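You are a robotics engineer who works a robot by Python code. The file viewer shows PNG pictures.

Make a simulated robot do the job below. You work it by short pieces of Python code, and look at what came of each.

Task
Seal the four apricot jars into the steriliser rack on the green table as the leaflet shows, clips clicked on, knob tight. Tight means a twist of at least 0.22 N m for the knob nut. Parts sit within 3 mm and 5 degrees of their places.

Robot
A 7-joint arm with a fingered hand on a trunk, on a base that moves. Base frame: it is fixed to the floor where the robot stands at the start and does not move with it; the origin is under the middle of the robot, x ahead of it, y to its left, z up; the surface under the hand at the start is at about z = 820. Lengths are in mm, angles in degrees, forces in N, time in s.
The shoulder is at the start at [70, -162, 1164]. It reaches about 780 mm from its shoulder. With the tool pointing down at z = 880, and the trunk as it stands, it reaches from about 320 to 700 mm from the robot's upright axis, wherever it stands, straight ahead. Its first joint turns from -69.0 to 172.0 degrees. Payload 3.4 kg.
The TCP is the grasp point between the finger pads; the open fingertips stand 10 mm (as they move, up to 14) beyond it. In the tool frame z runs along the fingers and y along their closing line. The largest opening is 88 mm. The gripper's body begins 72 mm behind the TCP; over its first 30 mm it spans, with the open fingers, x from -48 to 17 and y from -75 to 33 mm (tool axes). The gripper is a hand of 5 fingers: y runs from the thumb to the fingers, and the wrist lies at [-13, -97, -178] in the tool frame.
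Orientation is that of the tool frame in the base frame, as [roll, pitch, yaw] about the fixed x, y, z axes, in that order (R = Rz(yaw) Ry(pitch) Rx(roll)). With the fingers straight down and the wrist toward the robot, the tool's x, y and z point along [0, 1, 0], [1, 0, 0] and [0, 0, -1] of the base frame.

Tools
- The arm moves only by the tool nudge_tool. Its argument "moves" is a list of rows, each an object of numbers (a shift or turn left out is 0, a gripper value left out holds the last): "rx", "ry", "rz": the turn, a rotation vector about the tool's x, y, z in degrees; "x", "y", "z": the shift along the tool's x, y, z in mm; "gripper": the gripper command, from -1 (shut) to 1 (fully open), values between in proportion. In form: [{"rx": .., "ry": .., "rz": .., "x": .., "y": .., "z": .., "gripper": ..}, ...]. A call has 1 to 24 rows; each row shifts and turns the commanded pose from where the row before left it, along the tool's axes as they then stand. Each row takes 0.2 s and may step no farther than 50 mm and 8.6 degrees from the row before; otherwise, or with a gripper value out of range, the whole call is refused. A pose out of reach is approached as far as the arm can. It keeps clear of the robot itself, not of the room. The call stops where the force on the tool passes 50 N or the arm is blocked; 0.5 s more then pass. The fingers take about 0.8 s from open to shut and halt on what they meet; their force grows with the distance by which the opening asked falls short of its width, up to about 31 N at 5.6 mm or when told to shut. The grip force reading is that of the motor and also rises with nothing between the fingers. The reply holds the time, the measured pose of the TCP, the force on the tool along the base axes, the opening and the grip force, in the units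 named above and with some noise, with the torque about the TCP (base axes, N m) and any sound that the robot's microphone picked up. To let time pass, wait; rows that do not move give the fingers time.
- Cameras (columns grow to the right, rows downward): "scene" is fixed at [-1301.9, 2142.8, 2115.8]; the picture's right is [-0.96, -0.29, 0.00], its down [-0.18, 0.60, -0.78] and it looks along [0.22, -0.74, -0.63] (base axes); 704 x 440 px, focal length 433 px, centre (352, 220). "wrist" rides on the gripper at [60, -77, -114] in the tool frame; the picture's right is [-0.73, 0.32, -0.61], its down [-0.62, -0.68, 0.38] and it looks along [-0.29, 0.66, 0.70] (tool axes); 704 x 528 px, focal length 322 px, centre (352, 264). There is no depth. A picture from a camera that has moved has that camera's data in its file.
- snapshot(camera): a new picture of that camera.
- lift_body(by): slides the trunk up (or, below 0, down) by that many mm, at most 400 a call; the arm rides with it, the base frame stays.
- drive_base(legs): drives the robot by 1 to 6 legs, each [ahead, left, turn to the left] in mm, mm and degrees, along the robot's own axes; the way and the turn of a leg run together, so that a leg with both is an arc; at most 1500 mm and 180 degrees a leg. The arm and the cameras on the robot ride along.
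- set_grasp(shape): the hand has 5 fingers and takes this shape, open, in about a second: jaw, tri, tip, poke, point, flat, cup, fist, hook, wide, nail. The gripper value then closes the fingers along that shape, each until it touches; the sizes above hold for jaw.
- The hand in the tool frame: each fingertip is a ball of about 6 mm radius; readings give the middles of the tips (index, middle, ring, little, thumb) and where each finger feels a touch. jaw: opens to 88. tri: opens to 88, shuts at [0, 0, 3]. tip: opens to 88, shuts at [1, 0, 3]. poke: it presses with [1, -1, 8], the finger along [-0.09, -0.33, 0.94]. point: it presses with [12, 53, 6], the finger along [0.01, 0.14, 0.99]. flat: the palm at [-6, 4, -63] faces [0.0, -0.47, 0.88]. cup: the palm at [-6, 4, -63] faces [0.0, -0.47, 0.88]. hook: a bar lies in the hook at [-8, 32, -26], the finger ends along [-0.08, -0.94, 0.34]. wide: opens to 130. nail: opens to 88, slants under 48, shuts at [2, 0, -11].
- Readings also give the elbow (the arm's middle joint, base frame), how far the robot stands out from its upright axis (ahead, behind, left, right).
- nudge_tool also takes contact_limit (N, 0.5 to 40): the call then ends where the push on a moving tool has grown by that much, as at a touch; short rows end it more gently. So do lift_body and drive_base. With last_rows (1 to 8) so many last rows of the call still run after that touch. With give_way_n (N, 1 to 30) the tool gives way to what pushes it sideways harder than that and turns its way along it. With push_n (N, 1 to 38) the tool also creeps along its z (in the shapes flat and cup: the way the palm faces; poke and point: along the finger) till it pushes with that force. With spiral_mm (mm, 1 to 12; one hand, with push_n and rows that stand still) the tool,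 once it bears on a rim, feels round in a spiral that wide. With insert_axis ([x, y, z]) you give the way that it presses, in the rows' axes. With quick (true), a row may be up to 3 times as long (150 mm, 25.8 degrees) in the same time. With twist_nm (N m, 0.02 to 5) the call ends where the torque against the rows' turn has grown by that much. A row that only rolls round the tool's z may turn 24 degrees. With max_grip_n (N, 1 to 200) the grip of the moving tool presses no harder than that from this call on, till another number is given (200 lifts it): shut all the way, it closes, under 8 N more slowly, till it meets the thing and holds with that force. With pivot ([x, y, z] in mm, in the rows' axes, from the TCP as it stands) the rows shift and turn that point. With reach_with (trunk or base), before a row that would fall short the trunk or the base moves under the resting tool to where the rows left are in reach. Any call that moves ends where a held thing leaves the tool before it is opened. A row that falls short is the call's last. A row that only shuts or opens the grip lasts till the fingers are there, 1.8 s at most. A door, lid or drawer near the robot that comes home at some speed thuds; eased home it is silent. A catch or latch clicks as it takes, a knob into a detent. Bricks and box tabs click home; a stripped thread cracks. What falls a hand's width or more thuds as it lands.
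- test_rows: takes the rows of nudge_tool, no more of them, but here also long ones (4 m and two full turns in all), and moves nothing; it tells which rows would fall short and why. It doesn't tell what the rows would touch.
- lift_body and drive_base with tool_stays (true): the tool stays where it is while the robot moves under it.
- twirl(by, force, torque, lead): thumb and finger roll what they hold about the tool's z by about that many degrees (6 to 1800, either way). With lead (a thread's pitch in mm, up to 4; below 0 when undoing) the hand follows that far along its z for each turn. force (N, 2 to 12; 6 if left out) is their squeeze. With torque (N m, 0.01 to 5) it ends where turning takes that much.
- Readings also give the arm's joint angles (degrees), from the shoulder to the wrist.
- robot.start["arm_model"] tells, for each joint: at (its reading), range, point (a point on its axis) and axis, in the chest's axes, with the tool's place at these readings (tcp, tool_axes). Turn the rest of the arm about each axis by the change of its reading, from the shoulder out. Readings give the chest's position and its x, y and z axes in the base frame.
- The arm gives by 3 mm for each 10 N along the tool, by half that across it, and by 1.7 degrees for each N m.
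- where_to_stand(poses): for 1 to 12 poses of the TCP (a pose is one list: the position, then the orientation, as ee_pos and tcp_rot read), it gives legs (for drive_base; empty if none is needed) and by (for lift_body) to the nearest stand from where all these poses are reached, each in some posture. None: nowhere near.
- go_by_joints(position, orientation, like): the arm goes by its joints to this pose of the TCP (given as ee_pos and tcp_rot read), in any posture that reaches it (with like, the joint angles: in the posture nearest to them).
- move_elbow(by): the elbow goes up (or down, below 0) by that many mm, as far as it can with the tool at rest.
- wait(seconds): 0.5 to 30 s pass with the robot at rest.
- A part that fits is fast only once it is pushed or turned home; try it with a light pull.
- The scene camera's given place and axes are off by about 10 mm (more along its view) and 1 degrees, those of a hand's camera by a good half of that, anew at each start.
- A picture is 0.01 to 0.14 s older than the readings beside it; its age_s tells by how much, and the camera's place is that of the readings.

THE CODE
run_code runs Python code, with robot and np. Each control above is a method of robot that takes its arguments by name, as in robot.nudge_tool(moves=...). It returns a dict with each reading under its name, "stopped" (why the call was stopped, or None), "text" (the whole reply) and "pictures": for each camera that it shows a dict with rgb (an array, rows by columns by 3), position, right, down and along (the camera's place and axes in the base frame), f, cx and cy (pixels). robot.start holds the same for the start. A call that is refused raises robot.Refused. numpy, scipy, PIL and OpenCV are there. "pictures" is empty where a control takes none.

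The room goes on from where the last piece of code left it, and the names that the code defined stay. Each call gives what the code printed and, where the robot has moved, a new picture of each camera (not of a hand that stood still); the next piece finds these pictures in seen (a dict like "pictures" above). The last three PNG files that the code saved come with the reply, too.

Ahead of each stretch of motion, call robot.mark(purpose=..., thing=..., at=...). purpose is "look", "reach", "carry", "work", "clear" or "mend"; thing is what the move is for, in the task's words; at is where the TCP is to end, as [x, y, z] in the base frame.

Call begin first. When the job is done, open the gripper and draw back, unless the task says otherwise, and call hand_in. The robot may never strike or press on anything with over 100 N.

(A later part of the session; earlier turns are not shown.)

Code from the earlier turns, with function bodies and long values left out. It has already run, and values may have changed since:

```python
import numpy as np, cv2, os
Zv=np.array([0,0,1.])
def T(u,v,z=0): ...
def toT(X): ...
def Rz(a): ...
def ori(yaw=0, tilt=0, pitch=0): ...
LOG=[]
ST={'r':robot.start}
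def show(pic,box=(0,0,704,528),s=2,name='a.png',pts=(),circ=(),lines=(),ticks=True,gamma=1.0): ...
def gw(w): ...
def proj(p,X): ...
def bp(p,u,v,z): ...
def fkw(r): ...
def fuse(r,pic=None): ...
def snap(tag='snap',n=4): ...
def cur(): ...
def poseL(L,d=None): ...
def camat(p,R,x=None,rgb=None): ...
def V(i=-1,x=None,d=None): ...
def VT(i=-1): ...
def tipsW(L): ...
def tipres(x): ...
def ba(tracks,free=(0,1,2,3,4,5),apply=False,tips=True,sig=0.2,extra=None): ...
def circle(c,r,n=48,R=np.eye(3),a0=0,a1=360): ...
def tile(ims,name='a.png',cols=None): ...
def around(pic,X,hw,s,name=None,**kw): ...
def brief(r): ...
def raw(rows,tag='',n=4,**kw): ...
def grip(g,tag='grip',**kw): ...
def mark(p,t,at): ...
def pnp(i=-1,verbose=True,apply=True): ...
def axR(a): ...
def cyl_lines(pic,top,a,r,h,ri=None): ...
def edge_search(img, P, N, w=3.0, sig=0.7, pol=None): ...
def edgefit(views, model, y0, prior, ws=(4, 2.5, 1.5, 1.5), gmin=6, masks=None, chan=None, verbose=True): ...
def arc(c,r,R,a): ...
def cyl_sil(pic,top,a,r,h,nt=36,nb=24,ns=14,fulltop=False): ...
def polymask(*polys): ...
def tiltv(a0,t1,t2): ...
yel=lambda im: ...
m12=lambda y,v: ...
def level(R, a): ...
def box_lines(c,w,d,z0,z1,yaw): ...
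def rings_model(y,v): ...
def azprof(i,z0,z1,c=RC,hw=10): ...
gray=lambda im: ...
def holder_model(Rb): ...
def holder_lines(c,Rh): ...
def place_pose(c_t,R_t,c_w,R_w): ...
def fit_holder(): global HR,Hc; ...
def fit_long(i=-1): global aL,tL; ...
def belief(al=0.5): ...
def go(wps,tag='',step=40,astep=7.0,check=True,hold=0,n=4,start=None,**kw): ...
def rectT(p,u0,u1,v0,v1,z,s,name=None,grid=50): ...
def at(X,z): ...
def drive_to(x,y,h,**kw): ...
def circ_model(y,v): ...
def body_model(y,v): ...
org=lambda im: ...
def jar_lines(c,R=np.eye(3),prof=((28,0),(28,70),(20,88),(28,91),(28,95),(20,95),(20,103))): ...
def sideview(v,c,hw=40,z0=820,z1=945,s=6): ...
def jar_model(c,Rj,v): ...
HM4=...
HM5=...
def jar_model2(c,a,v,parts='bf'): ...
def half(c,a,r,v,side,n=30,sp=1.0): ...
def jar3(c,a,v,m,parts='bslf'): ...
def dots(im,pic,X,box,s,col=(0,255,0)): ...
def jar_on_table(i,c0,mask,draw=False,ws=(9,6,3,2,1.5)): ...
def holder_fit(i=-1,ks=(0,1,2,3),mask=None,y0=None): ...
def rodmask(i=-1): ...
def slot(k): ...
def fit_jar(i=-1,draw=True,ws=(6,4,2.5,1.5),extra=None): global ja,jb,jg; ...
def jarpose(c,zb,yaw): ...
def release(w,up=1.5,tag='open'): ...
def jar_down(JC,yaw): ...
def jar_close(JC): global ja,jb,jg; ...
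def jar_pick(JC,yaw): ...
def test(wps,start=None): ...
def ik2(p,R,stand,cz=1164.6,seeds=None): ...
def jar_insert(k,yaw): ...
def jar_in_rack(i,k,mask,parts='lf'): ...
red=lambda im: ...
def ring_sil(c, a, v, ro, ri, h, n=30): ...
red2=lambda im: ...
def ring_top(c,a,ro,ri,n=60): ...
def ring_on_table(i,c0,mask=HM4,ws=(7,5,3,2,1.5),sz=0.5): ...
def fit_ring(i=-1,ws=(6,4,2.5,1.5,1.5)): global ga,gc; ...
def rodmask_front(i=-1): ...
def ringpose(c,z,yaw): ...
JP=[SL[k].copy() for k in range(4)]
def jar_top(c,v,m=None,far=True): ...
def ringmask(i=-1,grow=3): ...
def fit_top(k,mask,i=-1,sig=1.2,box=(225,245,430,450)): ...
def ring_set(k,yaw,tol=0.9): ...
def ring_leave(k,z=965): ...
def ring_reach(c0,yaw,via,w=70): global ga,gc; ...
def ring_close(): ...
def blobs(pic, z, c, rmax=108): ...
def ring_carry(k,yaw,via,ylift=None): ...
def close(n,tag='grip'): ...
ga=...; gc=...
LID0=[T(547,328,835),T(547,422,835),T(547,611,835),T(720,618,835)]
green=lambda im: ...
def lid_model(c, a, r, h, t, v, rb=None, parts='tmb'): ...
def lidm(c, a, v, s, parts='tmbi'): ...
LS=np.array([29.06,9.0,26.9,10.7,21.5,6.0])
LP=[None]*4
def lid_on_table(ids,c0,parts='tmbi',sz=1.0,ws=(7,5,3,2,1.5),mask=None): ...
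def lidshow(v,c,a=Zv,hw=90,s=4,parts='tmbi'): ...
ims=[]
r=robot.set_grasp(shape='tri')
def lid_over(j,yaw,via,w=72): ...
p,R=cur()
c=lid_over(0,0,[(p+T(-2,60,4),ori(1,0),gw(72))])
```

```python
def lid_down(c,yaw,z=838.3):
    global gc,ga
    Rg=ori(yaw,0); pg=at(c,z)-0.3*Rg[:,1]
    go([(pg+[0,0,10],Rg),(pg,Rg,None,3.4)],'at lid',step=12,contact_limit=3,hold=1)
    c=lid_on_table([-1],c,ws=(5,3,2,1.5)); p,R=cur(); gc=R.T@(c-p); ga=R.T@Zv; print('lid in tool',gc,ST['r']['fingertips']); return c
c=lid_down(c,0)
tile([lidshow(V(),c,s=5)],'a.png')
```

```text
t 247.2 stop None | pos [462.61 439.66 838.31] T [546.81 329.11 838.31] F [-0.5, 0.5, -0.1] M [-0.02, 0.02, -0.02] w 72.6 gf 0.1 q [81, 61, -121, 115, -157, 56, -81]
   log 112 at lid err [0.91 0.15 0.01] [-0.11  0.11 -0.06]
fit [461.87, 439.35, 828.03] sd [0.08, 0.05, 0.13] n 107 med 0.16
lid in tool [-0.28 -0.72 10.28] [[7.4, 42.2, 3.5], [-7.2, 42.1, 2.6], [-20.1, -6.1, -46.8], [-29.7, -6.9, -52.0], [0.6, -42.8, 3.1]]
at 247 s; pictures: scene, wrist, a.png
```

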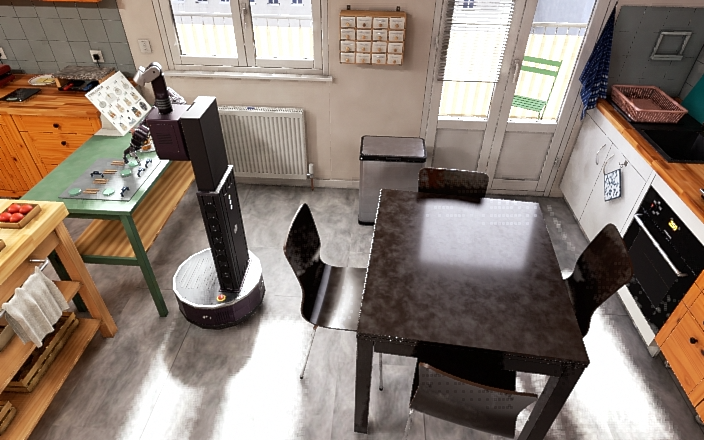

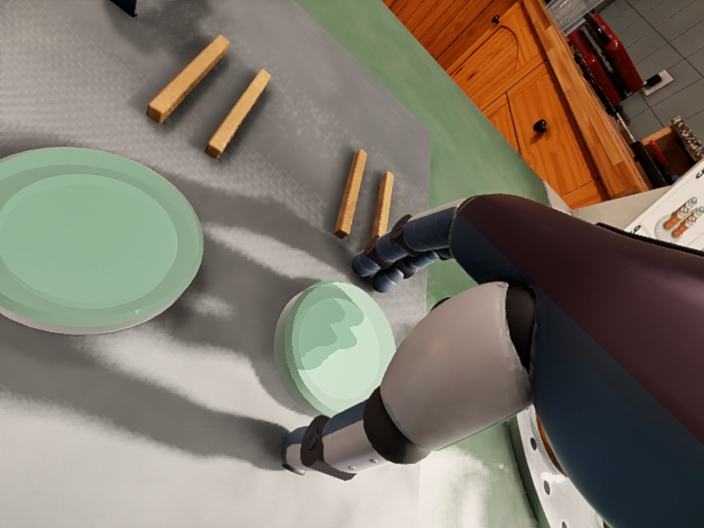

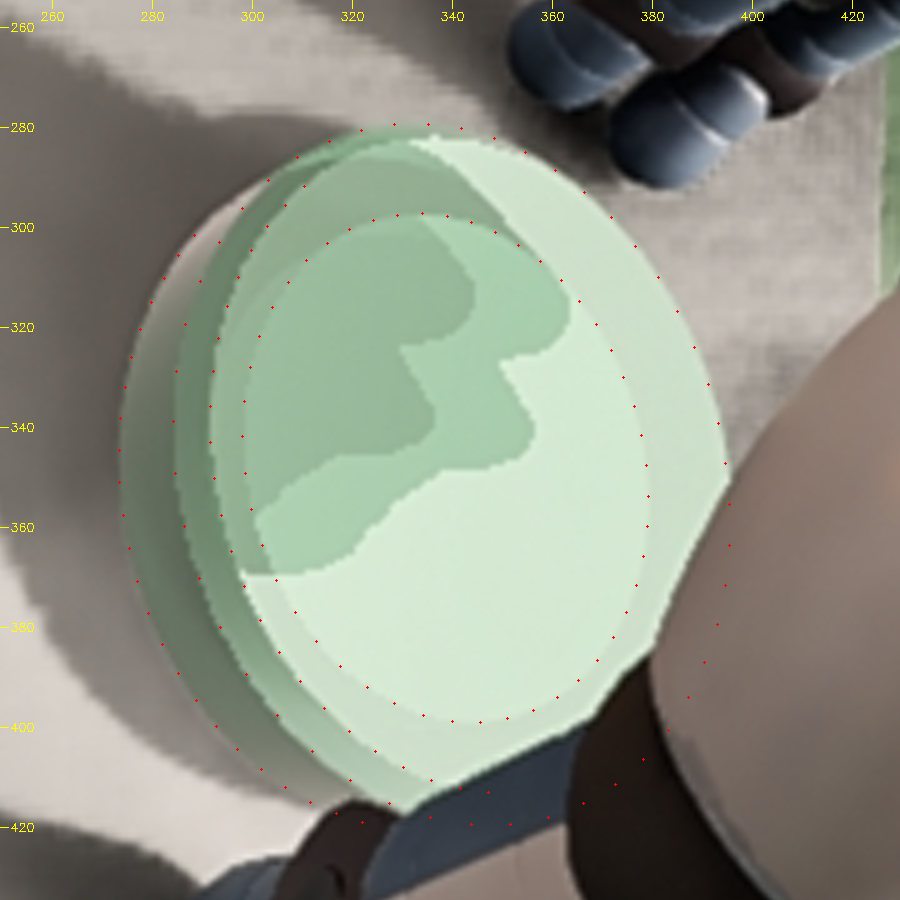

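```python
def fit_lid(i=-1,ws=(5,3,2,1.5,1.5),s=4.5):
    global gc,ga
    a_=ga.copy(); v=VT(i)
    y=edgefit([v],lambda y,v:lidm(y[:3],tiltv(a_,*y[3:5]),v,LS),[*gc,0,0],[2,2,1,3,3],chan=green,gmin=2.5,ws=ws,masks=[HM5|rodmask_front(i)])
    gc=y[:3]; ga=tiltv(a_,*y[3:5]); p,R=poseL(LOG[i]); print('lid tool',gc,ga*57.3,'| world',p+R@gc,R@ga*57.3)
    return lidshow(v,gc,ga,s=s)
mark('reach','lid',cur()[0])
close(7,'grip lid'); im=fit_lid()
m=V()['rgb'].copy(); m[HM5>0]=(m[HM5>0]*0.6).astype(np.uint8)
tile([im,m],'a.png')
```

```text
t 248.6 stop None | pos [462.25 439.83 838.4 ] T [546.49 329.35 838.4 ] F [0.1, -0.2, -0.3] M [-0.02, -0.02, 0.0] w 52.7 gf 7.1 q [81, 61, -121, 115, -157, 56, -81]
    mean force : [0.01, 0.09, -0.2]
    touch : [[6.2, 26.1, 3.4], [-6.0, 26.2, 2.7], None, None, [0.0, -30.8, 1.4]]
   log 113 grip lid
   tips [[7.4, 30.2, 3.5], [-8.4, 29.9, 3.2], [-21.1, -5.6, -47.0], [-30.0, -7.1, -52.7], [-0.3, -35.8, 1.5]]
fit [-0.18, -2.05, 9.65, -0.12, 0.31] sd [0.11, 0.22, 0.33, 0.25, 0.28] n 86 med 0.17
lid tool [-0.18 -2.05  9.65] [  0.02   0.2  -57.3 ] | world [460.18 439.63 828.76] [ 0.32  0.12 57.3 ]
at 249 s; pictures: scene, wrist, a.png
```

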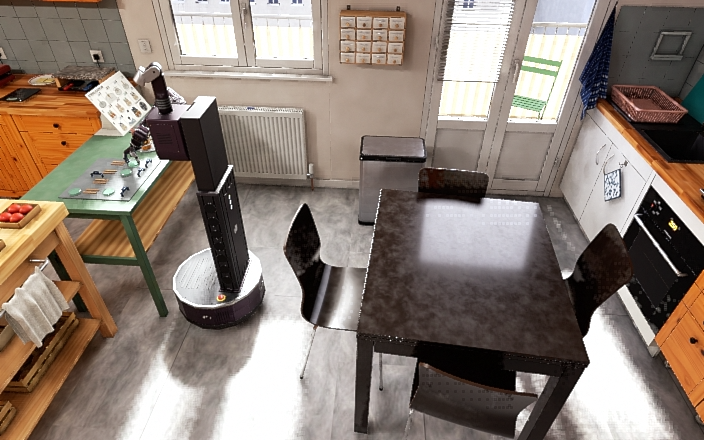

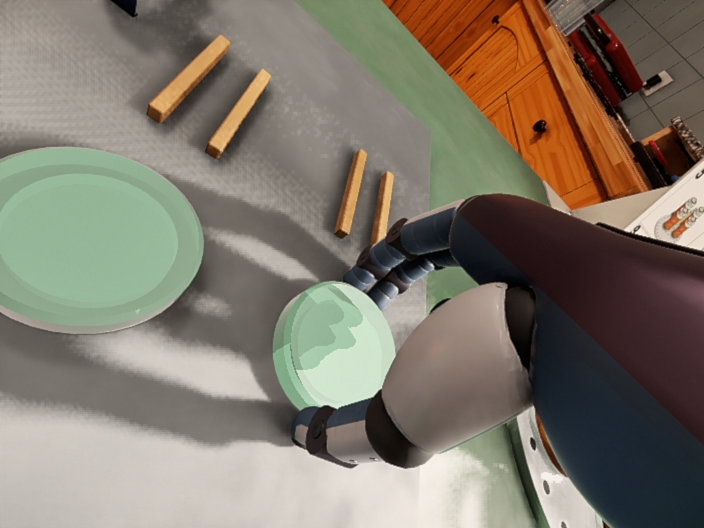

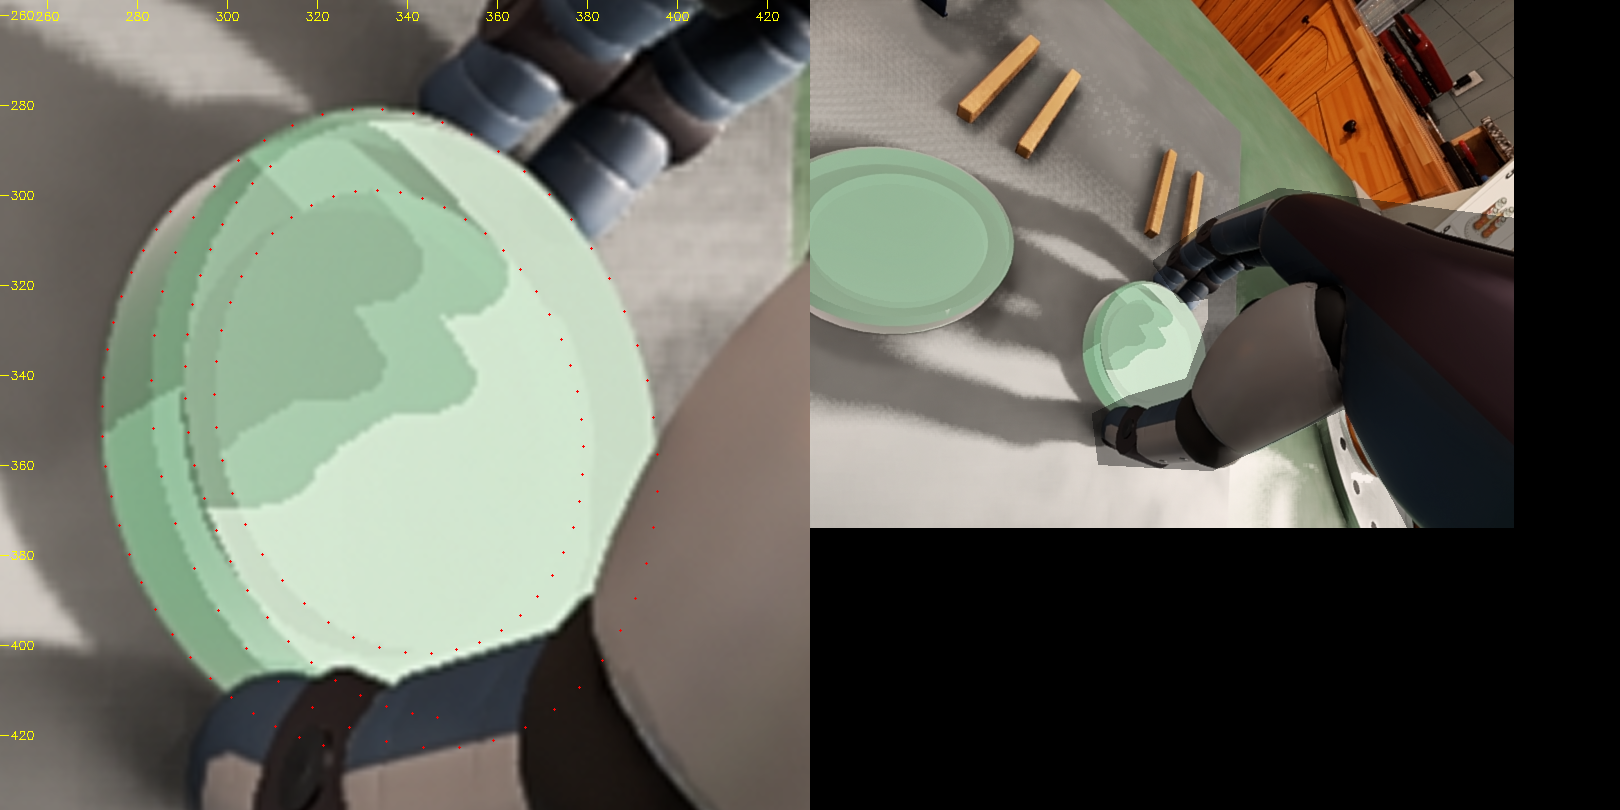

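```python
def lidpose(c,z,yaw):
    R=level(ori(yaw,0),ga); return at(c,z)-R@gc,R
def lid_carry(k,yaw,via,ylift=None):
    mark('carry','lid',lidpose(JP[k],926.5,yaw)[0])
    p,R=cur(); R2=R if ylift is None else Rz(ylift)@R
    go([(p+[0,0,14],R,None,7),(p+[0,-8,65],R2)]+via+[(*lidpose(JP[k],938,yaw),None,14)],'lid over jar',step=44)
    pnp(); im=fit_lid(); p,R=cur(); print('offset',p+R@gc-at(JP[k],926.5)); return im
via=[(T(552,235,985),ori(-10,0)),(T(560,150,1012),ori(-20,0)),(T(568,45,1012),ori(-28,0)),lidpose(JP[3],975,-28)]
im=lid_carry(3,-28,via); tile([im],'a.png')
```

```text
t 252.8 stop None | pos [555.27 138.06 947.46] T [571.99  14.6  947.46] F [0.8, -0.1, -0.4] M [-0.01, 0.0, -0.02] w 50.7 gf 7.1 q [93, 79, -111, 74, -114, 44, -130]
    touch : [[6.0, 25.7, 4.0], [-6.9, 25.8, 3.2], None, None, [-1.1, -31.5, 2.2]]
   log 114 lid over jar err [ 0.19  0.48 -0.2 ] [ 0.09 -0.04  0.19]
pnp n 4 d [-0.59 -0.4   0.64  0.   -0.02 -0.01] med 0.12 max 0.15
fit [-0.94, -2.19, 9.68, -2.17, 0.61] sd [0.11, 0.23, 0.35, 0.31, 0.32] n 74 med 0.16
lid tool [-0.94 -2.19  9.68] [  2.19   0.82 -57.25] | world [552.34 137.85 938.4 ] [ 1.5   1.55 57.26]
offset [-0.88 -0.52 11.9 ]
at 253 s; pictures: scene, wrist, a.png
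```

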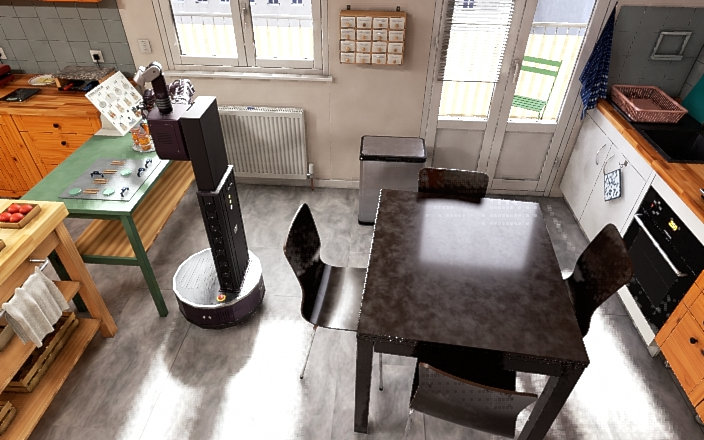

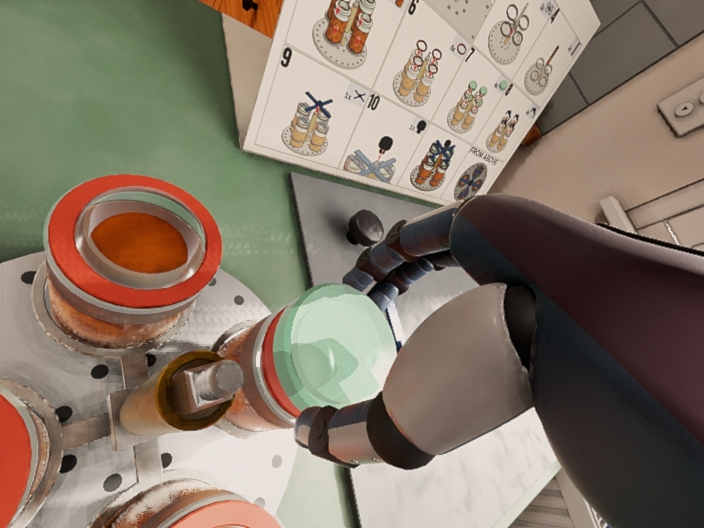

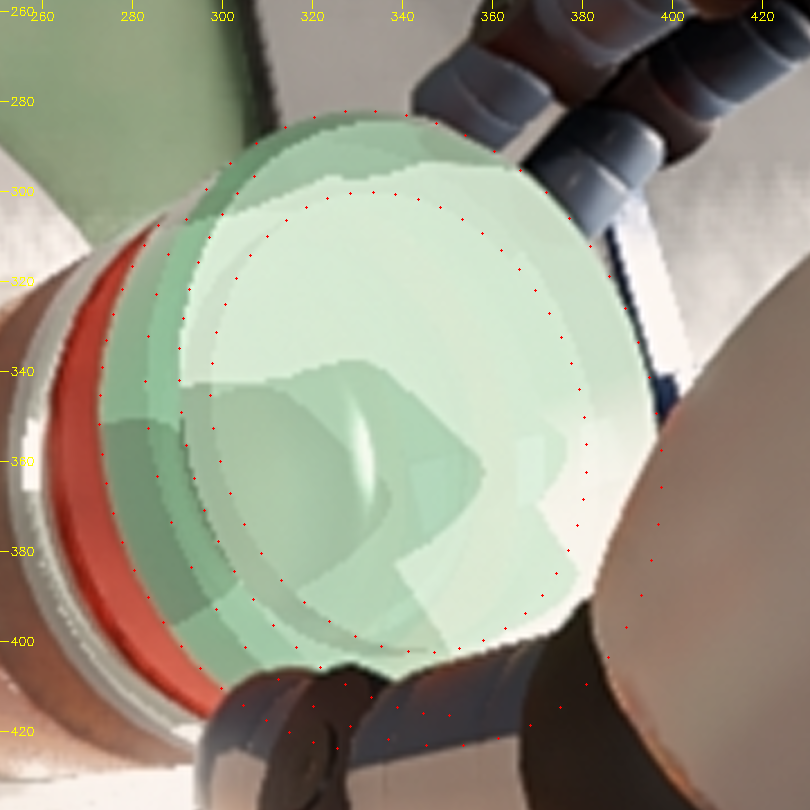

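```python
def lid_set(k,yaw):
    r=go([lidpose(JP[k],933.5,yaw),(*lidpose(JP[k],925,yaw),None,1.7)],'lid down',step=2.5,contact_limit=3,hold=2,start=belief(0.1))
    pnp(); im=fit_lid(); p,R=cur(); print('offset',p+R@gc-at(JP[k],926.5)); return im
im=lid_set(3,-28); tile([im],'a.png')
```

```text
t 255.1 stop stopped in row 9: the force on the tool changed by as much as was asked; the commanded pose now lies on the row's line, as far along as the tool got | pos [555.79 137.11 936.49] T [572.29  13.56 936.49] F [-0.1, 0.6, 1.2] M [0.02, 0.06, 0.03] w 51.9 gf 7.3 q [91, 79, -112, 73, -113, 40, -128]
    mean force : [0.19, -0.03, 2.49]
    touch : [[5.9, 26.4, 3.8], [-6.4, 25.7, 2.6], None, None, [0.0, -30.7, 2.9]]
    stopped in row 9 : the force on the tool changed by as much as was asked; the commanded pose now lies on the row's line, as far along as the tool got
   log 115 lid down err [ 0.48 -0.8   1.75] [-0.16  0.1  -0.15]
pnp n 4 d [ 0.18  0.08  0.19  0.02 -0.03 -0.  ] med 0.11 max 0.14
fit [-0.52, -2.16, 10.02, 0.04, -0.16] sd [0.12, 0.24, 0.34, 0.29, 0.32] n 80 med 0.21
lid tool [-0.52 -2.16 10.02] [  2.15   0.66 -57.26] | world [554.1  138.   926.62] [-0.09  0.18 57.3 ]
offset [ 0.88 -0.38  0.12]
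at 255 s; pictures: scene, wrist, a.png
```

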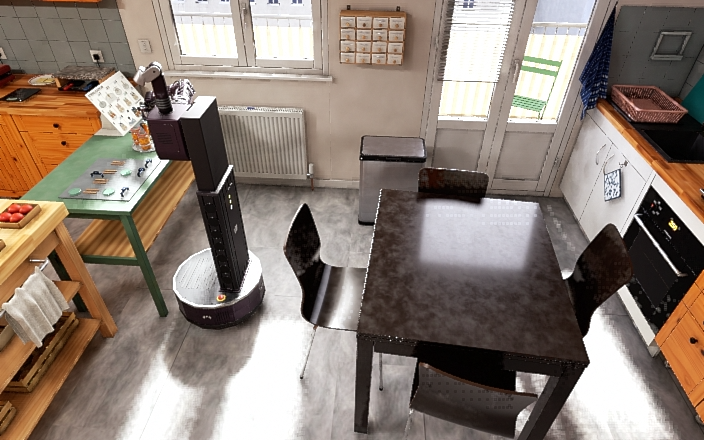

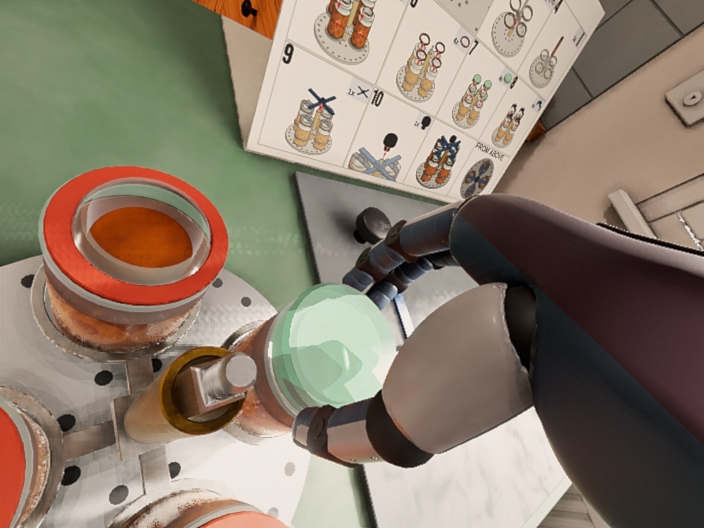

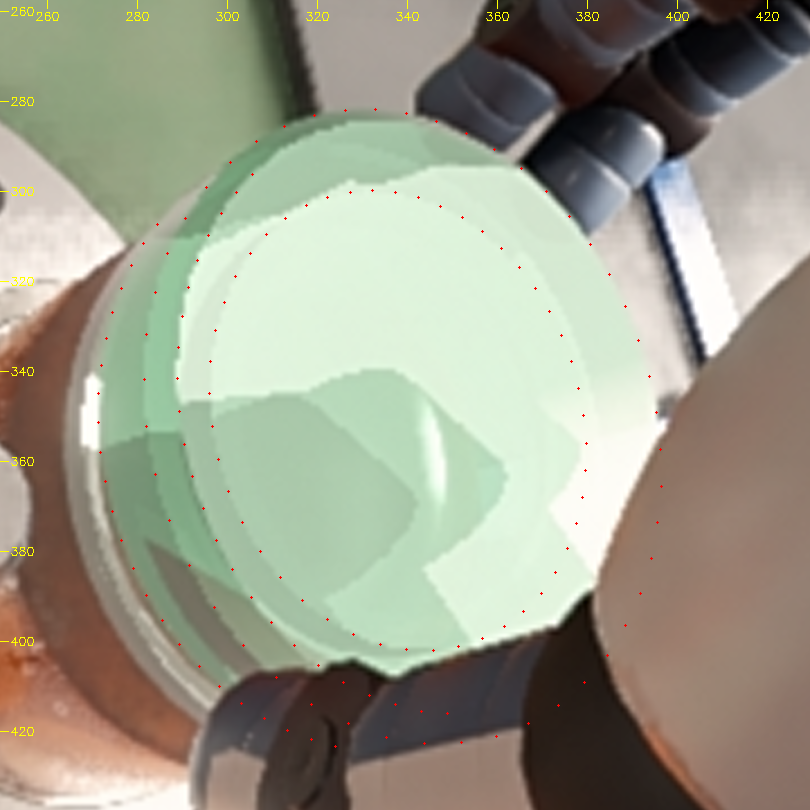

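```python
def lid_leave(k,z=965):
    p,R=cur(); mark('clear','lid',at(p,z))
    raw([{'gripper':gw(72)}],'open'); ST['tgt']=None
    a=edgefit([V()],lambda y,v:lidm(y[:3],tiltv(Zv,*y[3:5]),v,LS),[*(p+R@gc),0,0],[1.5,1.5,1,3,3],chan=green,gmin=2.5,ws=(4,3,2,1.5),masks=[HM4|rodmask_front()]); print('lid on jar',a[:3]-at(JP[k],926.5),a[3:])
    return cur()
p,R=lid_leave(3)
LP[1]=lid_on_table([111,112],LP[1],ws=(12,8,5,3,2)); print(toT(LP[1]))
c=lid_over(1,5,[(p+[0,0,14],R,None,14),(at(p,1005),R),(T(560,130,1010),ori(-18,0)),(T(552,260,975),ori(-6,0))])
tile([lidshow(V(),c,s=5)],'a.png')
```

```text
t 257.1 stop None | pos [555.99 137.75 935.63] T [572.62  14.15 935.63] F [0.8, 0.4, -0.4] M [0.04, 0.01, -0.01] w 74.2 gf 0.0 q [91, 79, -112, 74, -113, 40, -128]
    mean force : [0.11, 0.26, 0.42]
   log 116 open
fit [554.49, 138.08, 925.89, 0.32, 0.47] sd [0.13, 0.16, 0.26, 0.27, 0.2] n 89 med 0.2
lid on jar [ 1.27 -0.29 -0.61] [0.32 0.47]
fit [441.33, 531.46, 827.79] sd [0.02, 0.02, 0.05] n 202 med 0.25
[545.9  423.34 827.79]
t 260.7 stop None | pos [440.57 532.45 864.8 ] T [545.37 424.47 864.8 ] F [-0.4, 0.1, -0.7] M [0.02, 0.04, -0.01] w 74.2 gf 0.2 q [78, 51, -112, 121, -154, 70, -81]
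   log 117 over lid err [-0.76  0.98 -0.2 ] [-0.25  0.08 -0.07]
fit [441.17, 531.32, 827.49] sd [0.07, 0.05, 0.14] n 125 med 0.18
[545.72 423.24 827.49] [-0.16 -0.14 -0.3 ]
at 261 s; pictures: scene, wrist, a.png
```

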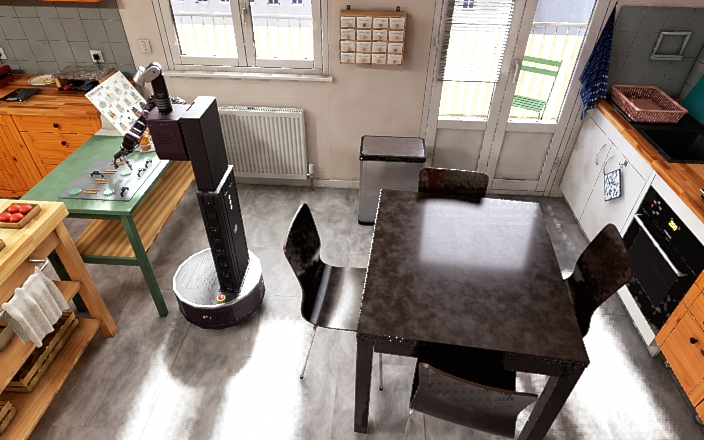

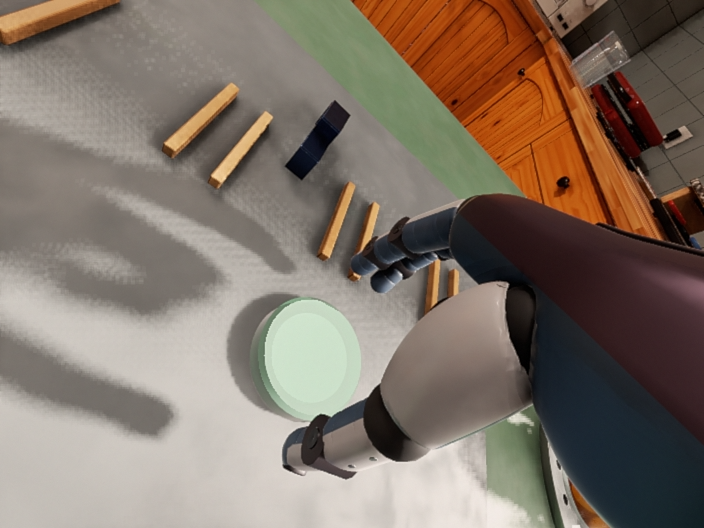

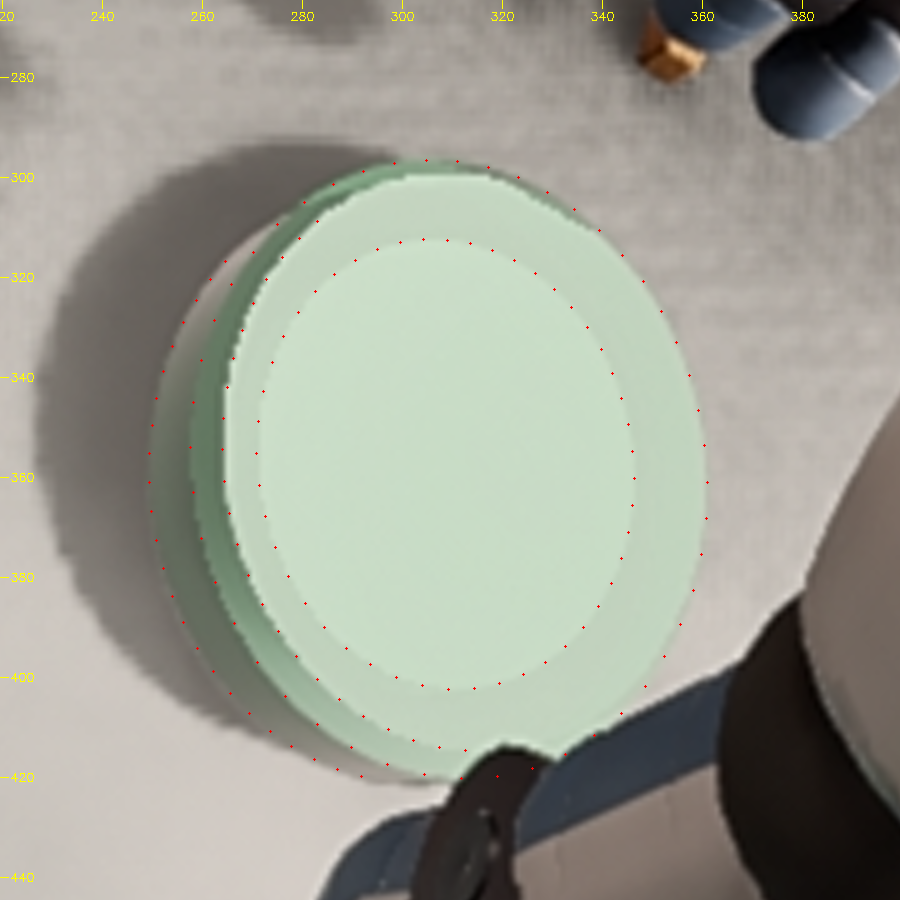

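```python
def lid_take(c,yaw):
    c=lid_down(c,yaw,838.0); assert np.linalg.norm(gc[:2])<2.5
    r=close(7,'grip lid'); im=fit_lid()
    assert 49<r['gripper_width']<56 and sum(t is not None for t in r['touch'])==3 and abs(ga[2])>0.995
    return im
im0=lid_take(c,5)
via=[(T(570,290,975),ori(-8,0)),(T(605,170,998),ori(-20,0)),(at(JP[0],998)+T(-2,12),ori(-28,0)),lidpose(JP[0],970,-28)]
im=lid_carry(0,-28,via); tile([im0,im],'a.png')
```

```text
t 262.3 stop None | pos [442.36 531.28 838.  ] T [546.86 422.95 838.  ] F [0.3, 0.2, -0.6] M [-0.02, -0.01, 0.01] w 74.2 gf 0.2 q [76, 49, -114, 118, -157, 67, -79]
   log 118 at lid err [ 1.48 -0.01  0.  ] [-0.2   0.05 -0.11]
fit [441.76, 531.64, 827.88] sd [0.08, 0.04, 0.13] n 107 med 0.17
lid in tool [ 0.44 -0.56 10.12] [[7.7, 43.1, 3.5], [-7.0, 42.2, 3.0], [-20.6, -5.8, -47.0], [-30.9, -6.7, -52.0], [-0.1, -42.6, 2.9]]
t 263.7 stop None | pos [442.51 531.36 838.23] T [547.03 422.99 838.23] F [0.4, 0.6, -0.3] M [-0.02, 0.0, -0.01] w 56.8 gf 4.6 q [76, 49, -114, 118, -157, 67, -79]
    mean force : [0.08, 0.05, 0.09]
    touch : [[6.3, 26.5, 4.1], None, None, None, [0.7, -29.9, 2.5]]
   log 119 grip lid
   tips [[6.6, 31.9, 3.5], [-8.2, 31.9, 3.8], [-20.6, -5.8, -47.0], [-30.9, -6.7, -52.0], [-0.3, -36.5, 3.9]]
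t 265.0 stop None | pos [442.44 531.4  838.12] T [546.96 423.04 838.12] F [-0.5, 0.1, 0.5] M [0.0, -0.03, 0.02] w 51.5 gf 7.0 q [76, 49, -114, 118, -157, 67, -79]
    mean force : [0.08, -0.01, -0.02]
    touch : [[5.7, 25.5, 3.5], [-6.0, 27.5, 3.1], None, None, [0.2, -29.5, 1.9]]
   log 120 grip lid more
   tips [[6.6, 31.9, 3.5], [-6.0, 31.5, 2.8], [-21.7, -6.0, -53.4], [-30.3, -5.8, -57.5], [-0.3, -34.2, 1.8]]
fit [0.45, -1.31, 9.47, -0.7, 0.53] sd [0.1, 0.21, 0.3, 0.26, 0.28] n 80 med 0.15
lid tool [ 0.45 -1.31  9.47] [  0.5    0.47 -57.3 ] | world [441.1  531.7  828.66] [ 0.43  0.74 57.29]
t 268.9 stop None | pos [590.52 214.83 946.36] T [623.02  81.92 946.36] F [0.2, -0.2, -0.5] M [0.02, -0.03, 0.03] w 51.9 gf 7.2 q [90, 71, -108, 76, -120, 50, -117]
    touch : [[6.8, 26.6, 4.1], [-6.0, 26.7, 3.9], None, None, [-0.3, -29.9, 2.9]]
   log 121 lid over jar err [-1.89 -0.58 -1.12] [0.45 0.02 0.19]
pnp n 5 d [-0.2  -0.7  -0.24 -0.02  0.   -0.03] med 0.04 max 0.09
fit [0.15, -1.3, 9.93, -1.65, -0.19] sd [0.1, 0.19, 0.27, 0.25, 0.26] n 77 med 0.15
lid tool [ 0.15 -1.3   9.93] [  2.16   0.28 -57.26] | world [589.35 214.98 936.18] [ 0.63  1.13 57.29]
offset [-2.23 -1.47  9.68]
at 269 s; pictures: scene, wrist, a.png
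```

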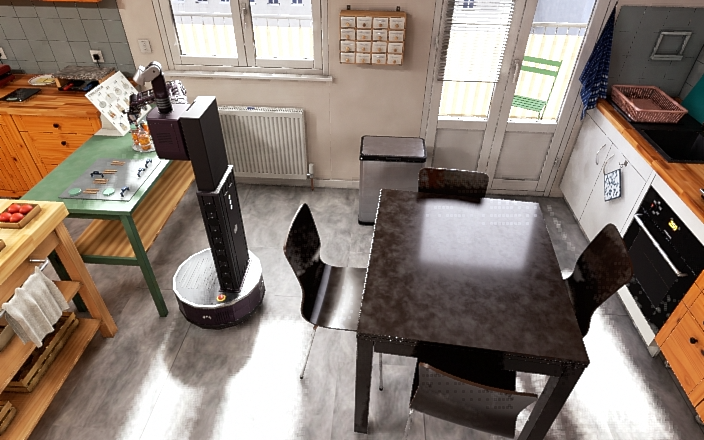

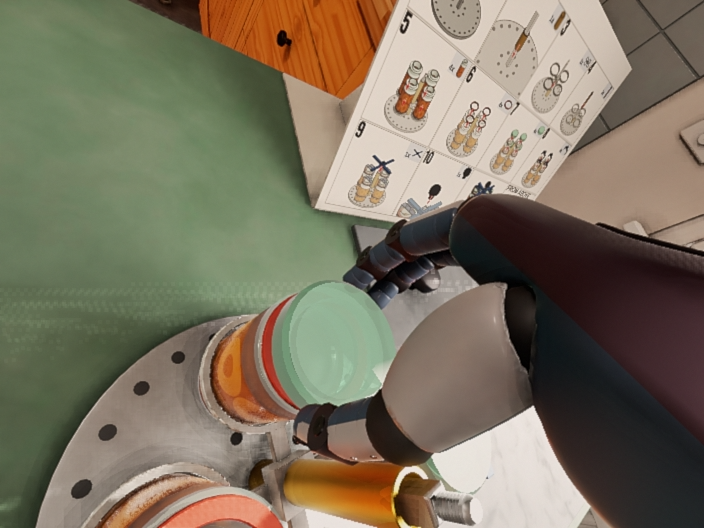

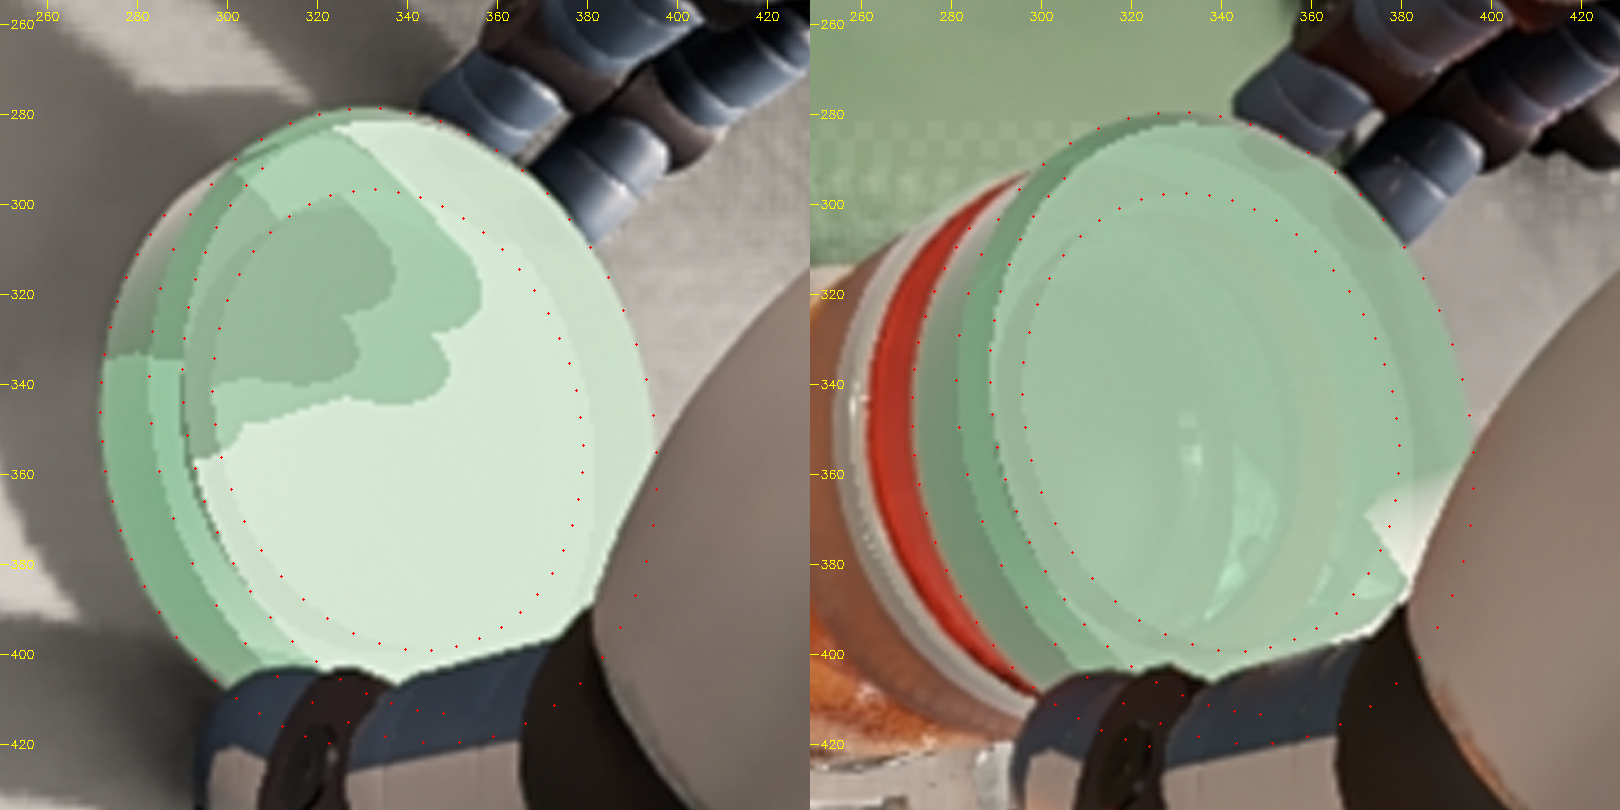

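```python
def lid_centre(k,yaw):
    p,R=cur()
    if np.linalg.norm((p+R@gc-JP[k])[:2])>1.6:
        go([lidpose(JP[k],934,yaw)],'centre',step=3,start=belief(0.3),hold=1); pnp(); fit_lid(); p,R=cur(); print('offset',p+R@gc-at(JP[k],926.5))
    return np.linalg.norm((p+R@gc-JP[k])[:2])
def lid_set(k,yaw):
    p,R=cur(); z=(p+R@gc)[2]
    r=go([lidpose(JP[k],min(933.5,z-0.8),yaw),(*lidpose(JP[k],925,yaw),None,1.7)],'lid down',step=2.5,contact_limit=3,hold=2,start=belief(0.2))
    pnp(); im=fit_lid(); p,R=cur(); print('offset',p+R@gc-at(JP[k],926.5)); return im
if lid_centre(0,-28)<1.7:
    im=lid_set(0,-28); tile([im],'a.png')
```

```text
t 269.6 stop None | pos [593.2  215.22 944.28] T [625.72  81.72 944.28] F [-0.1, -0.1, -0.9] M [0.02, 0.01, 0.0] w 52.7 gf 7.2 q [89, 70, -108, 76, -119, 48, -117]
    touch : [[6.7, 25.8, 4.2], [-7.2, 27.5, 4.6], None, None, [-0.6, -29.9, 3.1]]
   log 122 centre err [ 0.76 -0.19  0.36] [-0.12  0.17  0.01]
pnp n 5 d [-0.48 -0.67 -0.32 -0.03  0.01 -0.  ] med 0.12 max 0.16
fit [0.27, -1.32, 10.1, 1.15, 0.22] sd [0.1, 0.22, 0.31, 0.26, 0.29] n 75 med 0.1
lid tool [ 0.27 -1.32 10.1 ] [  1.01   0.5  -57.29] | world [591.87 215.69 933.87] [-0.16 -0.97 57.29]
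offset [ 0.29 -0.76  7.37]
t 271.6 stop None | pos [592.55 215.99 936.11] T [625.26  82.62 936.11] F [0.1, -0.3, 1.3] M [0.02, 0.03, 0.0] w 52.5 gf 7.4 q [88, 70, -108, 76, -121, 48, -115]
    mean force : [0.5, -0.38, 1.87]
    touch : [[5.9, 27.5, 2.7], [-6.3, 26.3, 4.1], None, None, [0.5, -30.8, 2.6]]
   log 123 lid down err [0.1  0.51 1.  ] [ 0.16 -0.39 -0.01]
pnp n 5 d [-0.56 -0.54  0.14 -0.02  0.02 -0.03] med 0.05 max 0.09
fit [-0.21, -0.84, 10.12, -0.27, -0.32] sd [0.11, 0.2, 0.29, 0.26, 0.29] n 76 med 0.16
lid tool [-0.21 -0.84 10.12] [  1.27   0.18 -57.29] | world [591.39 215.8  926.11] [-0.52  0.24 57.3 ]
offset [-0.19 -0.65 -0.39]
at 272 s; pictures: scene, wrist, a.png
```

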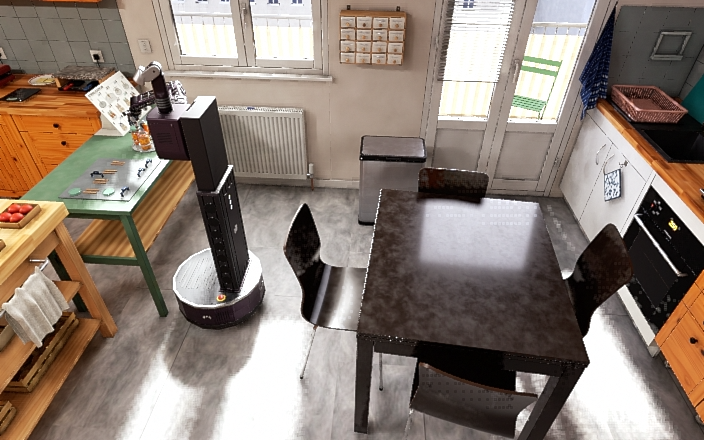

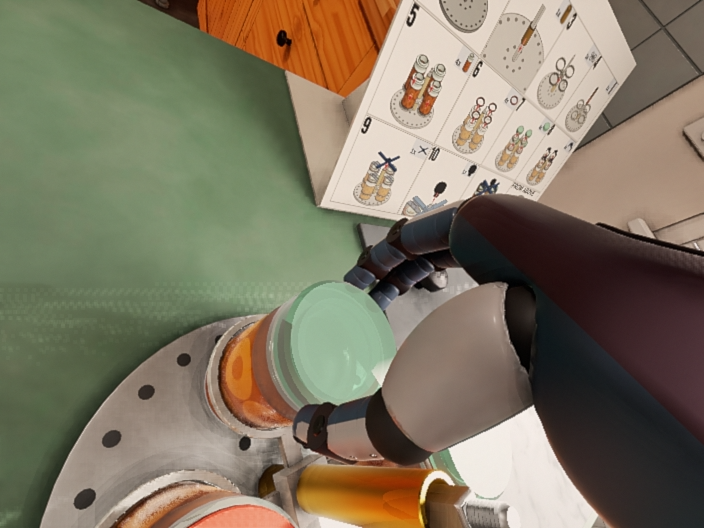

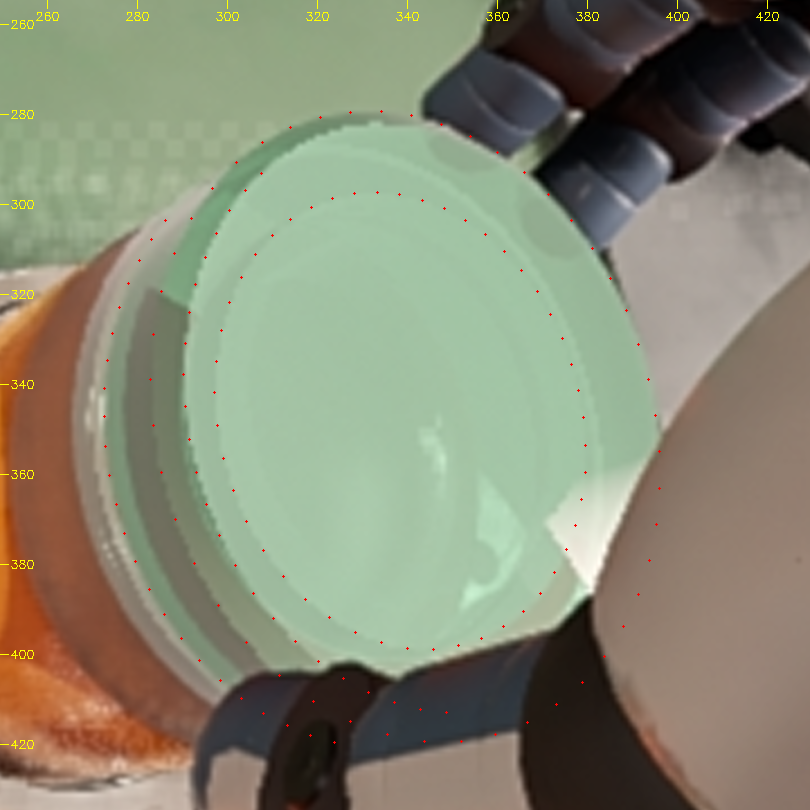

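```python
p,R=lid_leave(0)
c=lid_over(2,25,[(p+[0,0,14],R,None,14),(at(p,995),R),(T(600,200,1000),ori(-15,0)),(T(565,420,955),ori(8,0))])
tile([lidshow(V(),c,s=5)],'a.png')
```

```text
t 272.9 stop None | pos [592.38 216.85 935.35] T [625.27  83.49 935.35] F [-0.5, 0.8, 0.3] M [-0.04, 0.01, 0.0] w 74.2 gf 0.1 q [88, 70, -108, 76, -121, 48, -115]
    mean force : [0.04, -0.33, 0.8]
   log 124 open
fit [590.96, 215.48, 926.05, 2.34, -1.42] sd [0.2, 0.26, 0.4, 0.38, 0.3] n 61 med 0.38
lid on jar [-0.62 -0.97 -0.45] [ 2.34 -1.42]
t 277.4 stop None | pos [400.18 715.46 865.88] T [545.54 611.89 865.88] F [0.1, -0.3, 0.4] M [0.01, 0.0, 0.04] w 74.2 gf 0.1 q [81, 21, -114, 111, -149, 69, -82]
   log 125 over lid err [ 0.12 -0.36  0.88] [ 0.23  0.23 -0.18]
fit [400.18, 715.61, 828.04] sd [0.07, 0.04, 0.15] n 123 med 0.2
[545.58 612.03 828.04] [ 0.13 -0.22  0.34]
at 277 s; pictures: scene, wrist, a.png
```

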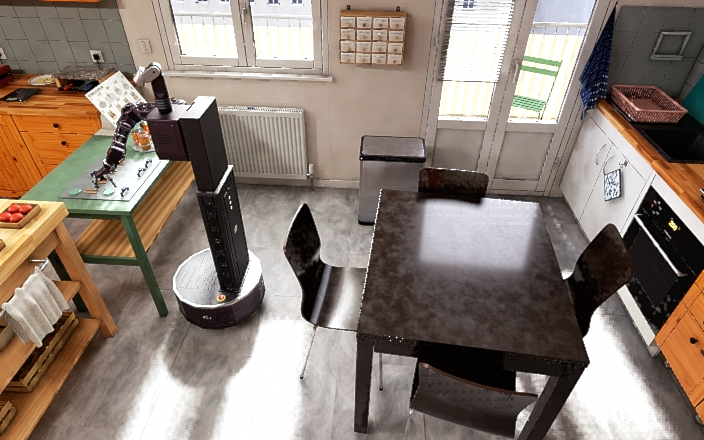

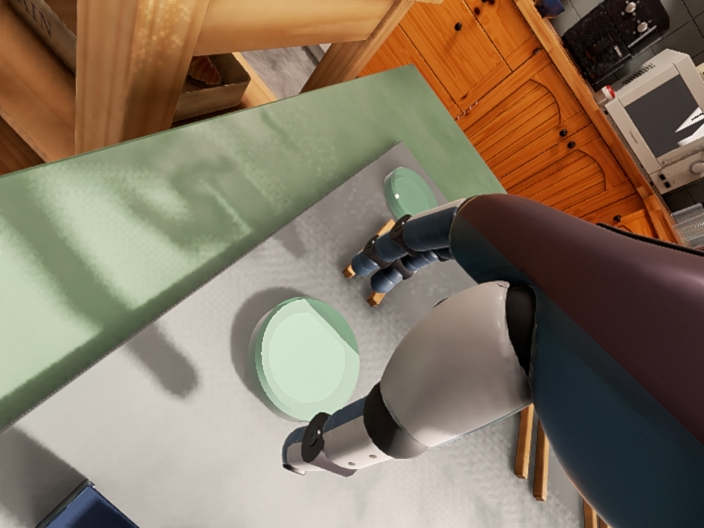

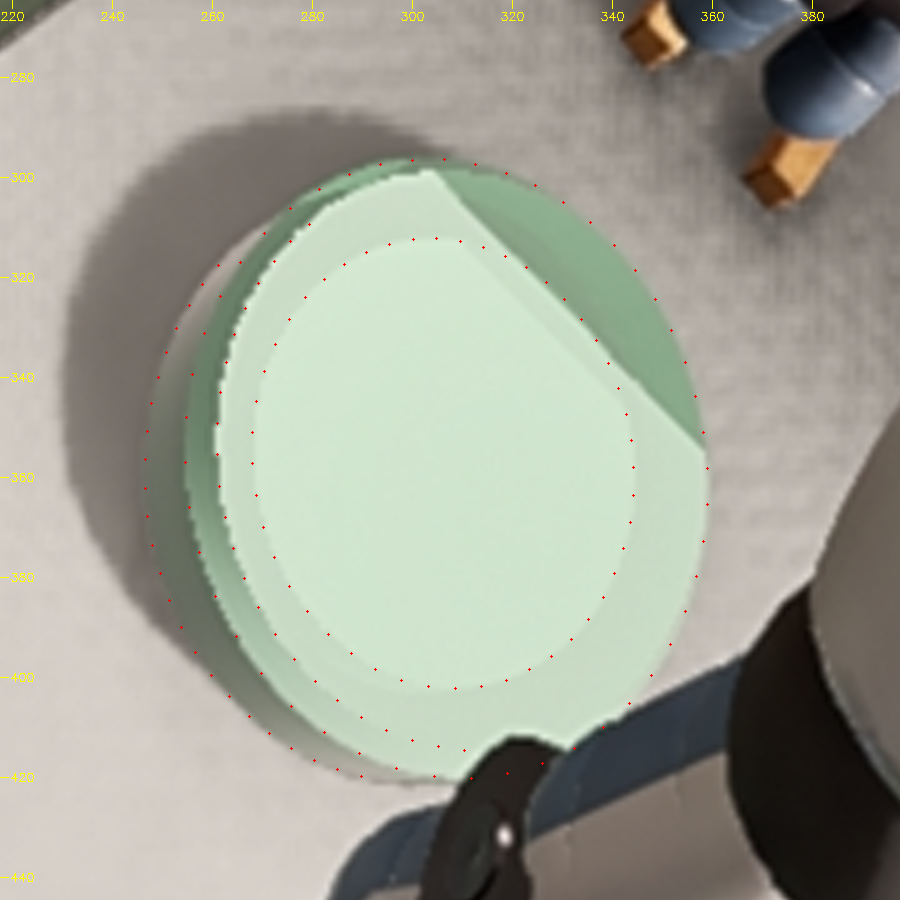

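```python
im0=lid_take(c,25)
via=[(T(530,420,960),ori(2,0)),(T(505,200,995),ori(-20,0)),(at(JP[2],995)+T(-3,10),ori(-30,0)),lidpose(JP[2],968,-30)]
im=lid_carry(2,-30,via,ylift=-3); tile([im0,im],'a.png')
```

```text
t 279.1 stop None | pos [400.17 715.09 839.42] T [545.46 611.53 839.42] F [0.6, -0.2, -0.6] M [-0.01, 0.0, 0.02] w 74.2 gf 0.1 q [78, 20, -115, 108, -152, 68, -81]
   log 126 at lid err [ 0.27 -0.39  1.42] [-0.2   0.12 -0.21]
fit [399.96, 715.48, 828.85] sd [0.09, 0.03, 0.14] n 102 med 0.17
lid in tool [ 0.47  0.01 10.57] [[7.5, 41.6, 3.0], [-7.2, 41.7, 4.4], [-20.6, -6.5, -46.2], [-29.2, -6.3, -52.0], [-0.4, -42.8, 3.0]]
t 280.7 stop None | pos [399.9  715.19 839.06] T [545.22 611.68 839.06] F [-0.8, -0.2, -0.3] M [0.0, -0.01, -0.02] w 54.5 gf 7.1 q [77, 20, -115, 108, -152, 67, -81]
    mean force : [-0.06, -0.02, 0.06]
    touch : [[7.2, 25.1, 3.3], [-6.0, 26.2, 2.9], None, None, [0.2, -31.5, 2.8]]
   log 127 grip lid
   tips [[8.3, 28.6, 3.3], [-7.4, 30.4, 3.5], [-20.7, -6.1, -47.9], [-30.2, -6.3, -53.0], [0.1, -35.7, 2.7]]
fit [0.28, -2.65, 9.88, -0.22, 0.33] sd [0.1, 0.21, 0.31, 0.24, 0.28] n 84 med 0.1
lid tool [ 0.28 -2.65  9.88] [  0.09   0.14 -57.3 ] | world [397.35 714.3  829.19] [ 0.25  0.33 57.3 ]
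t 285.6 stop None | pos [478.65 174.93 944.4 ] T [505.16  67.18 944.4 ] F [0.8, 0.4, 0.3] M [0.0, -0.02, 0.02] w 53.2 gf 7.0 q [102, 93, -118, 101, -129, 54, -113]
    touch : [[6.4, 24.6, 3.3], [-5.6, 24.4, 3.5], None, None, [-0.3, -31.7, 3.4]]
   log 128 lid over jar err [ 1.31  0.49 -3.48] [ 0.36 -0.15  0.28]
pnp n 4 d [-0.47 -0.26  0.42 -0.    0.01 -0.01] med 0.02 max 0.03
fit [-0.23, -2.98, 10.05, -1.73, 0.07] sd [0.1, 0.18, 0.26, 0.23, 0.25] n 78 med 0.18
lid tool [-0.23 -2.98 10.05] [  1.82   0.21 -57.27] | world [475.53 176.01 934.77] [ 0.78  1.11 57.28]
offset [0.32 0.01 8.27]
at 286 s; pictures: scene, wrist, a.png
```

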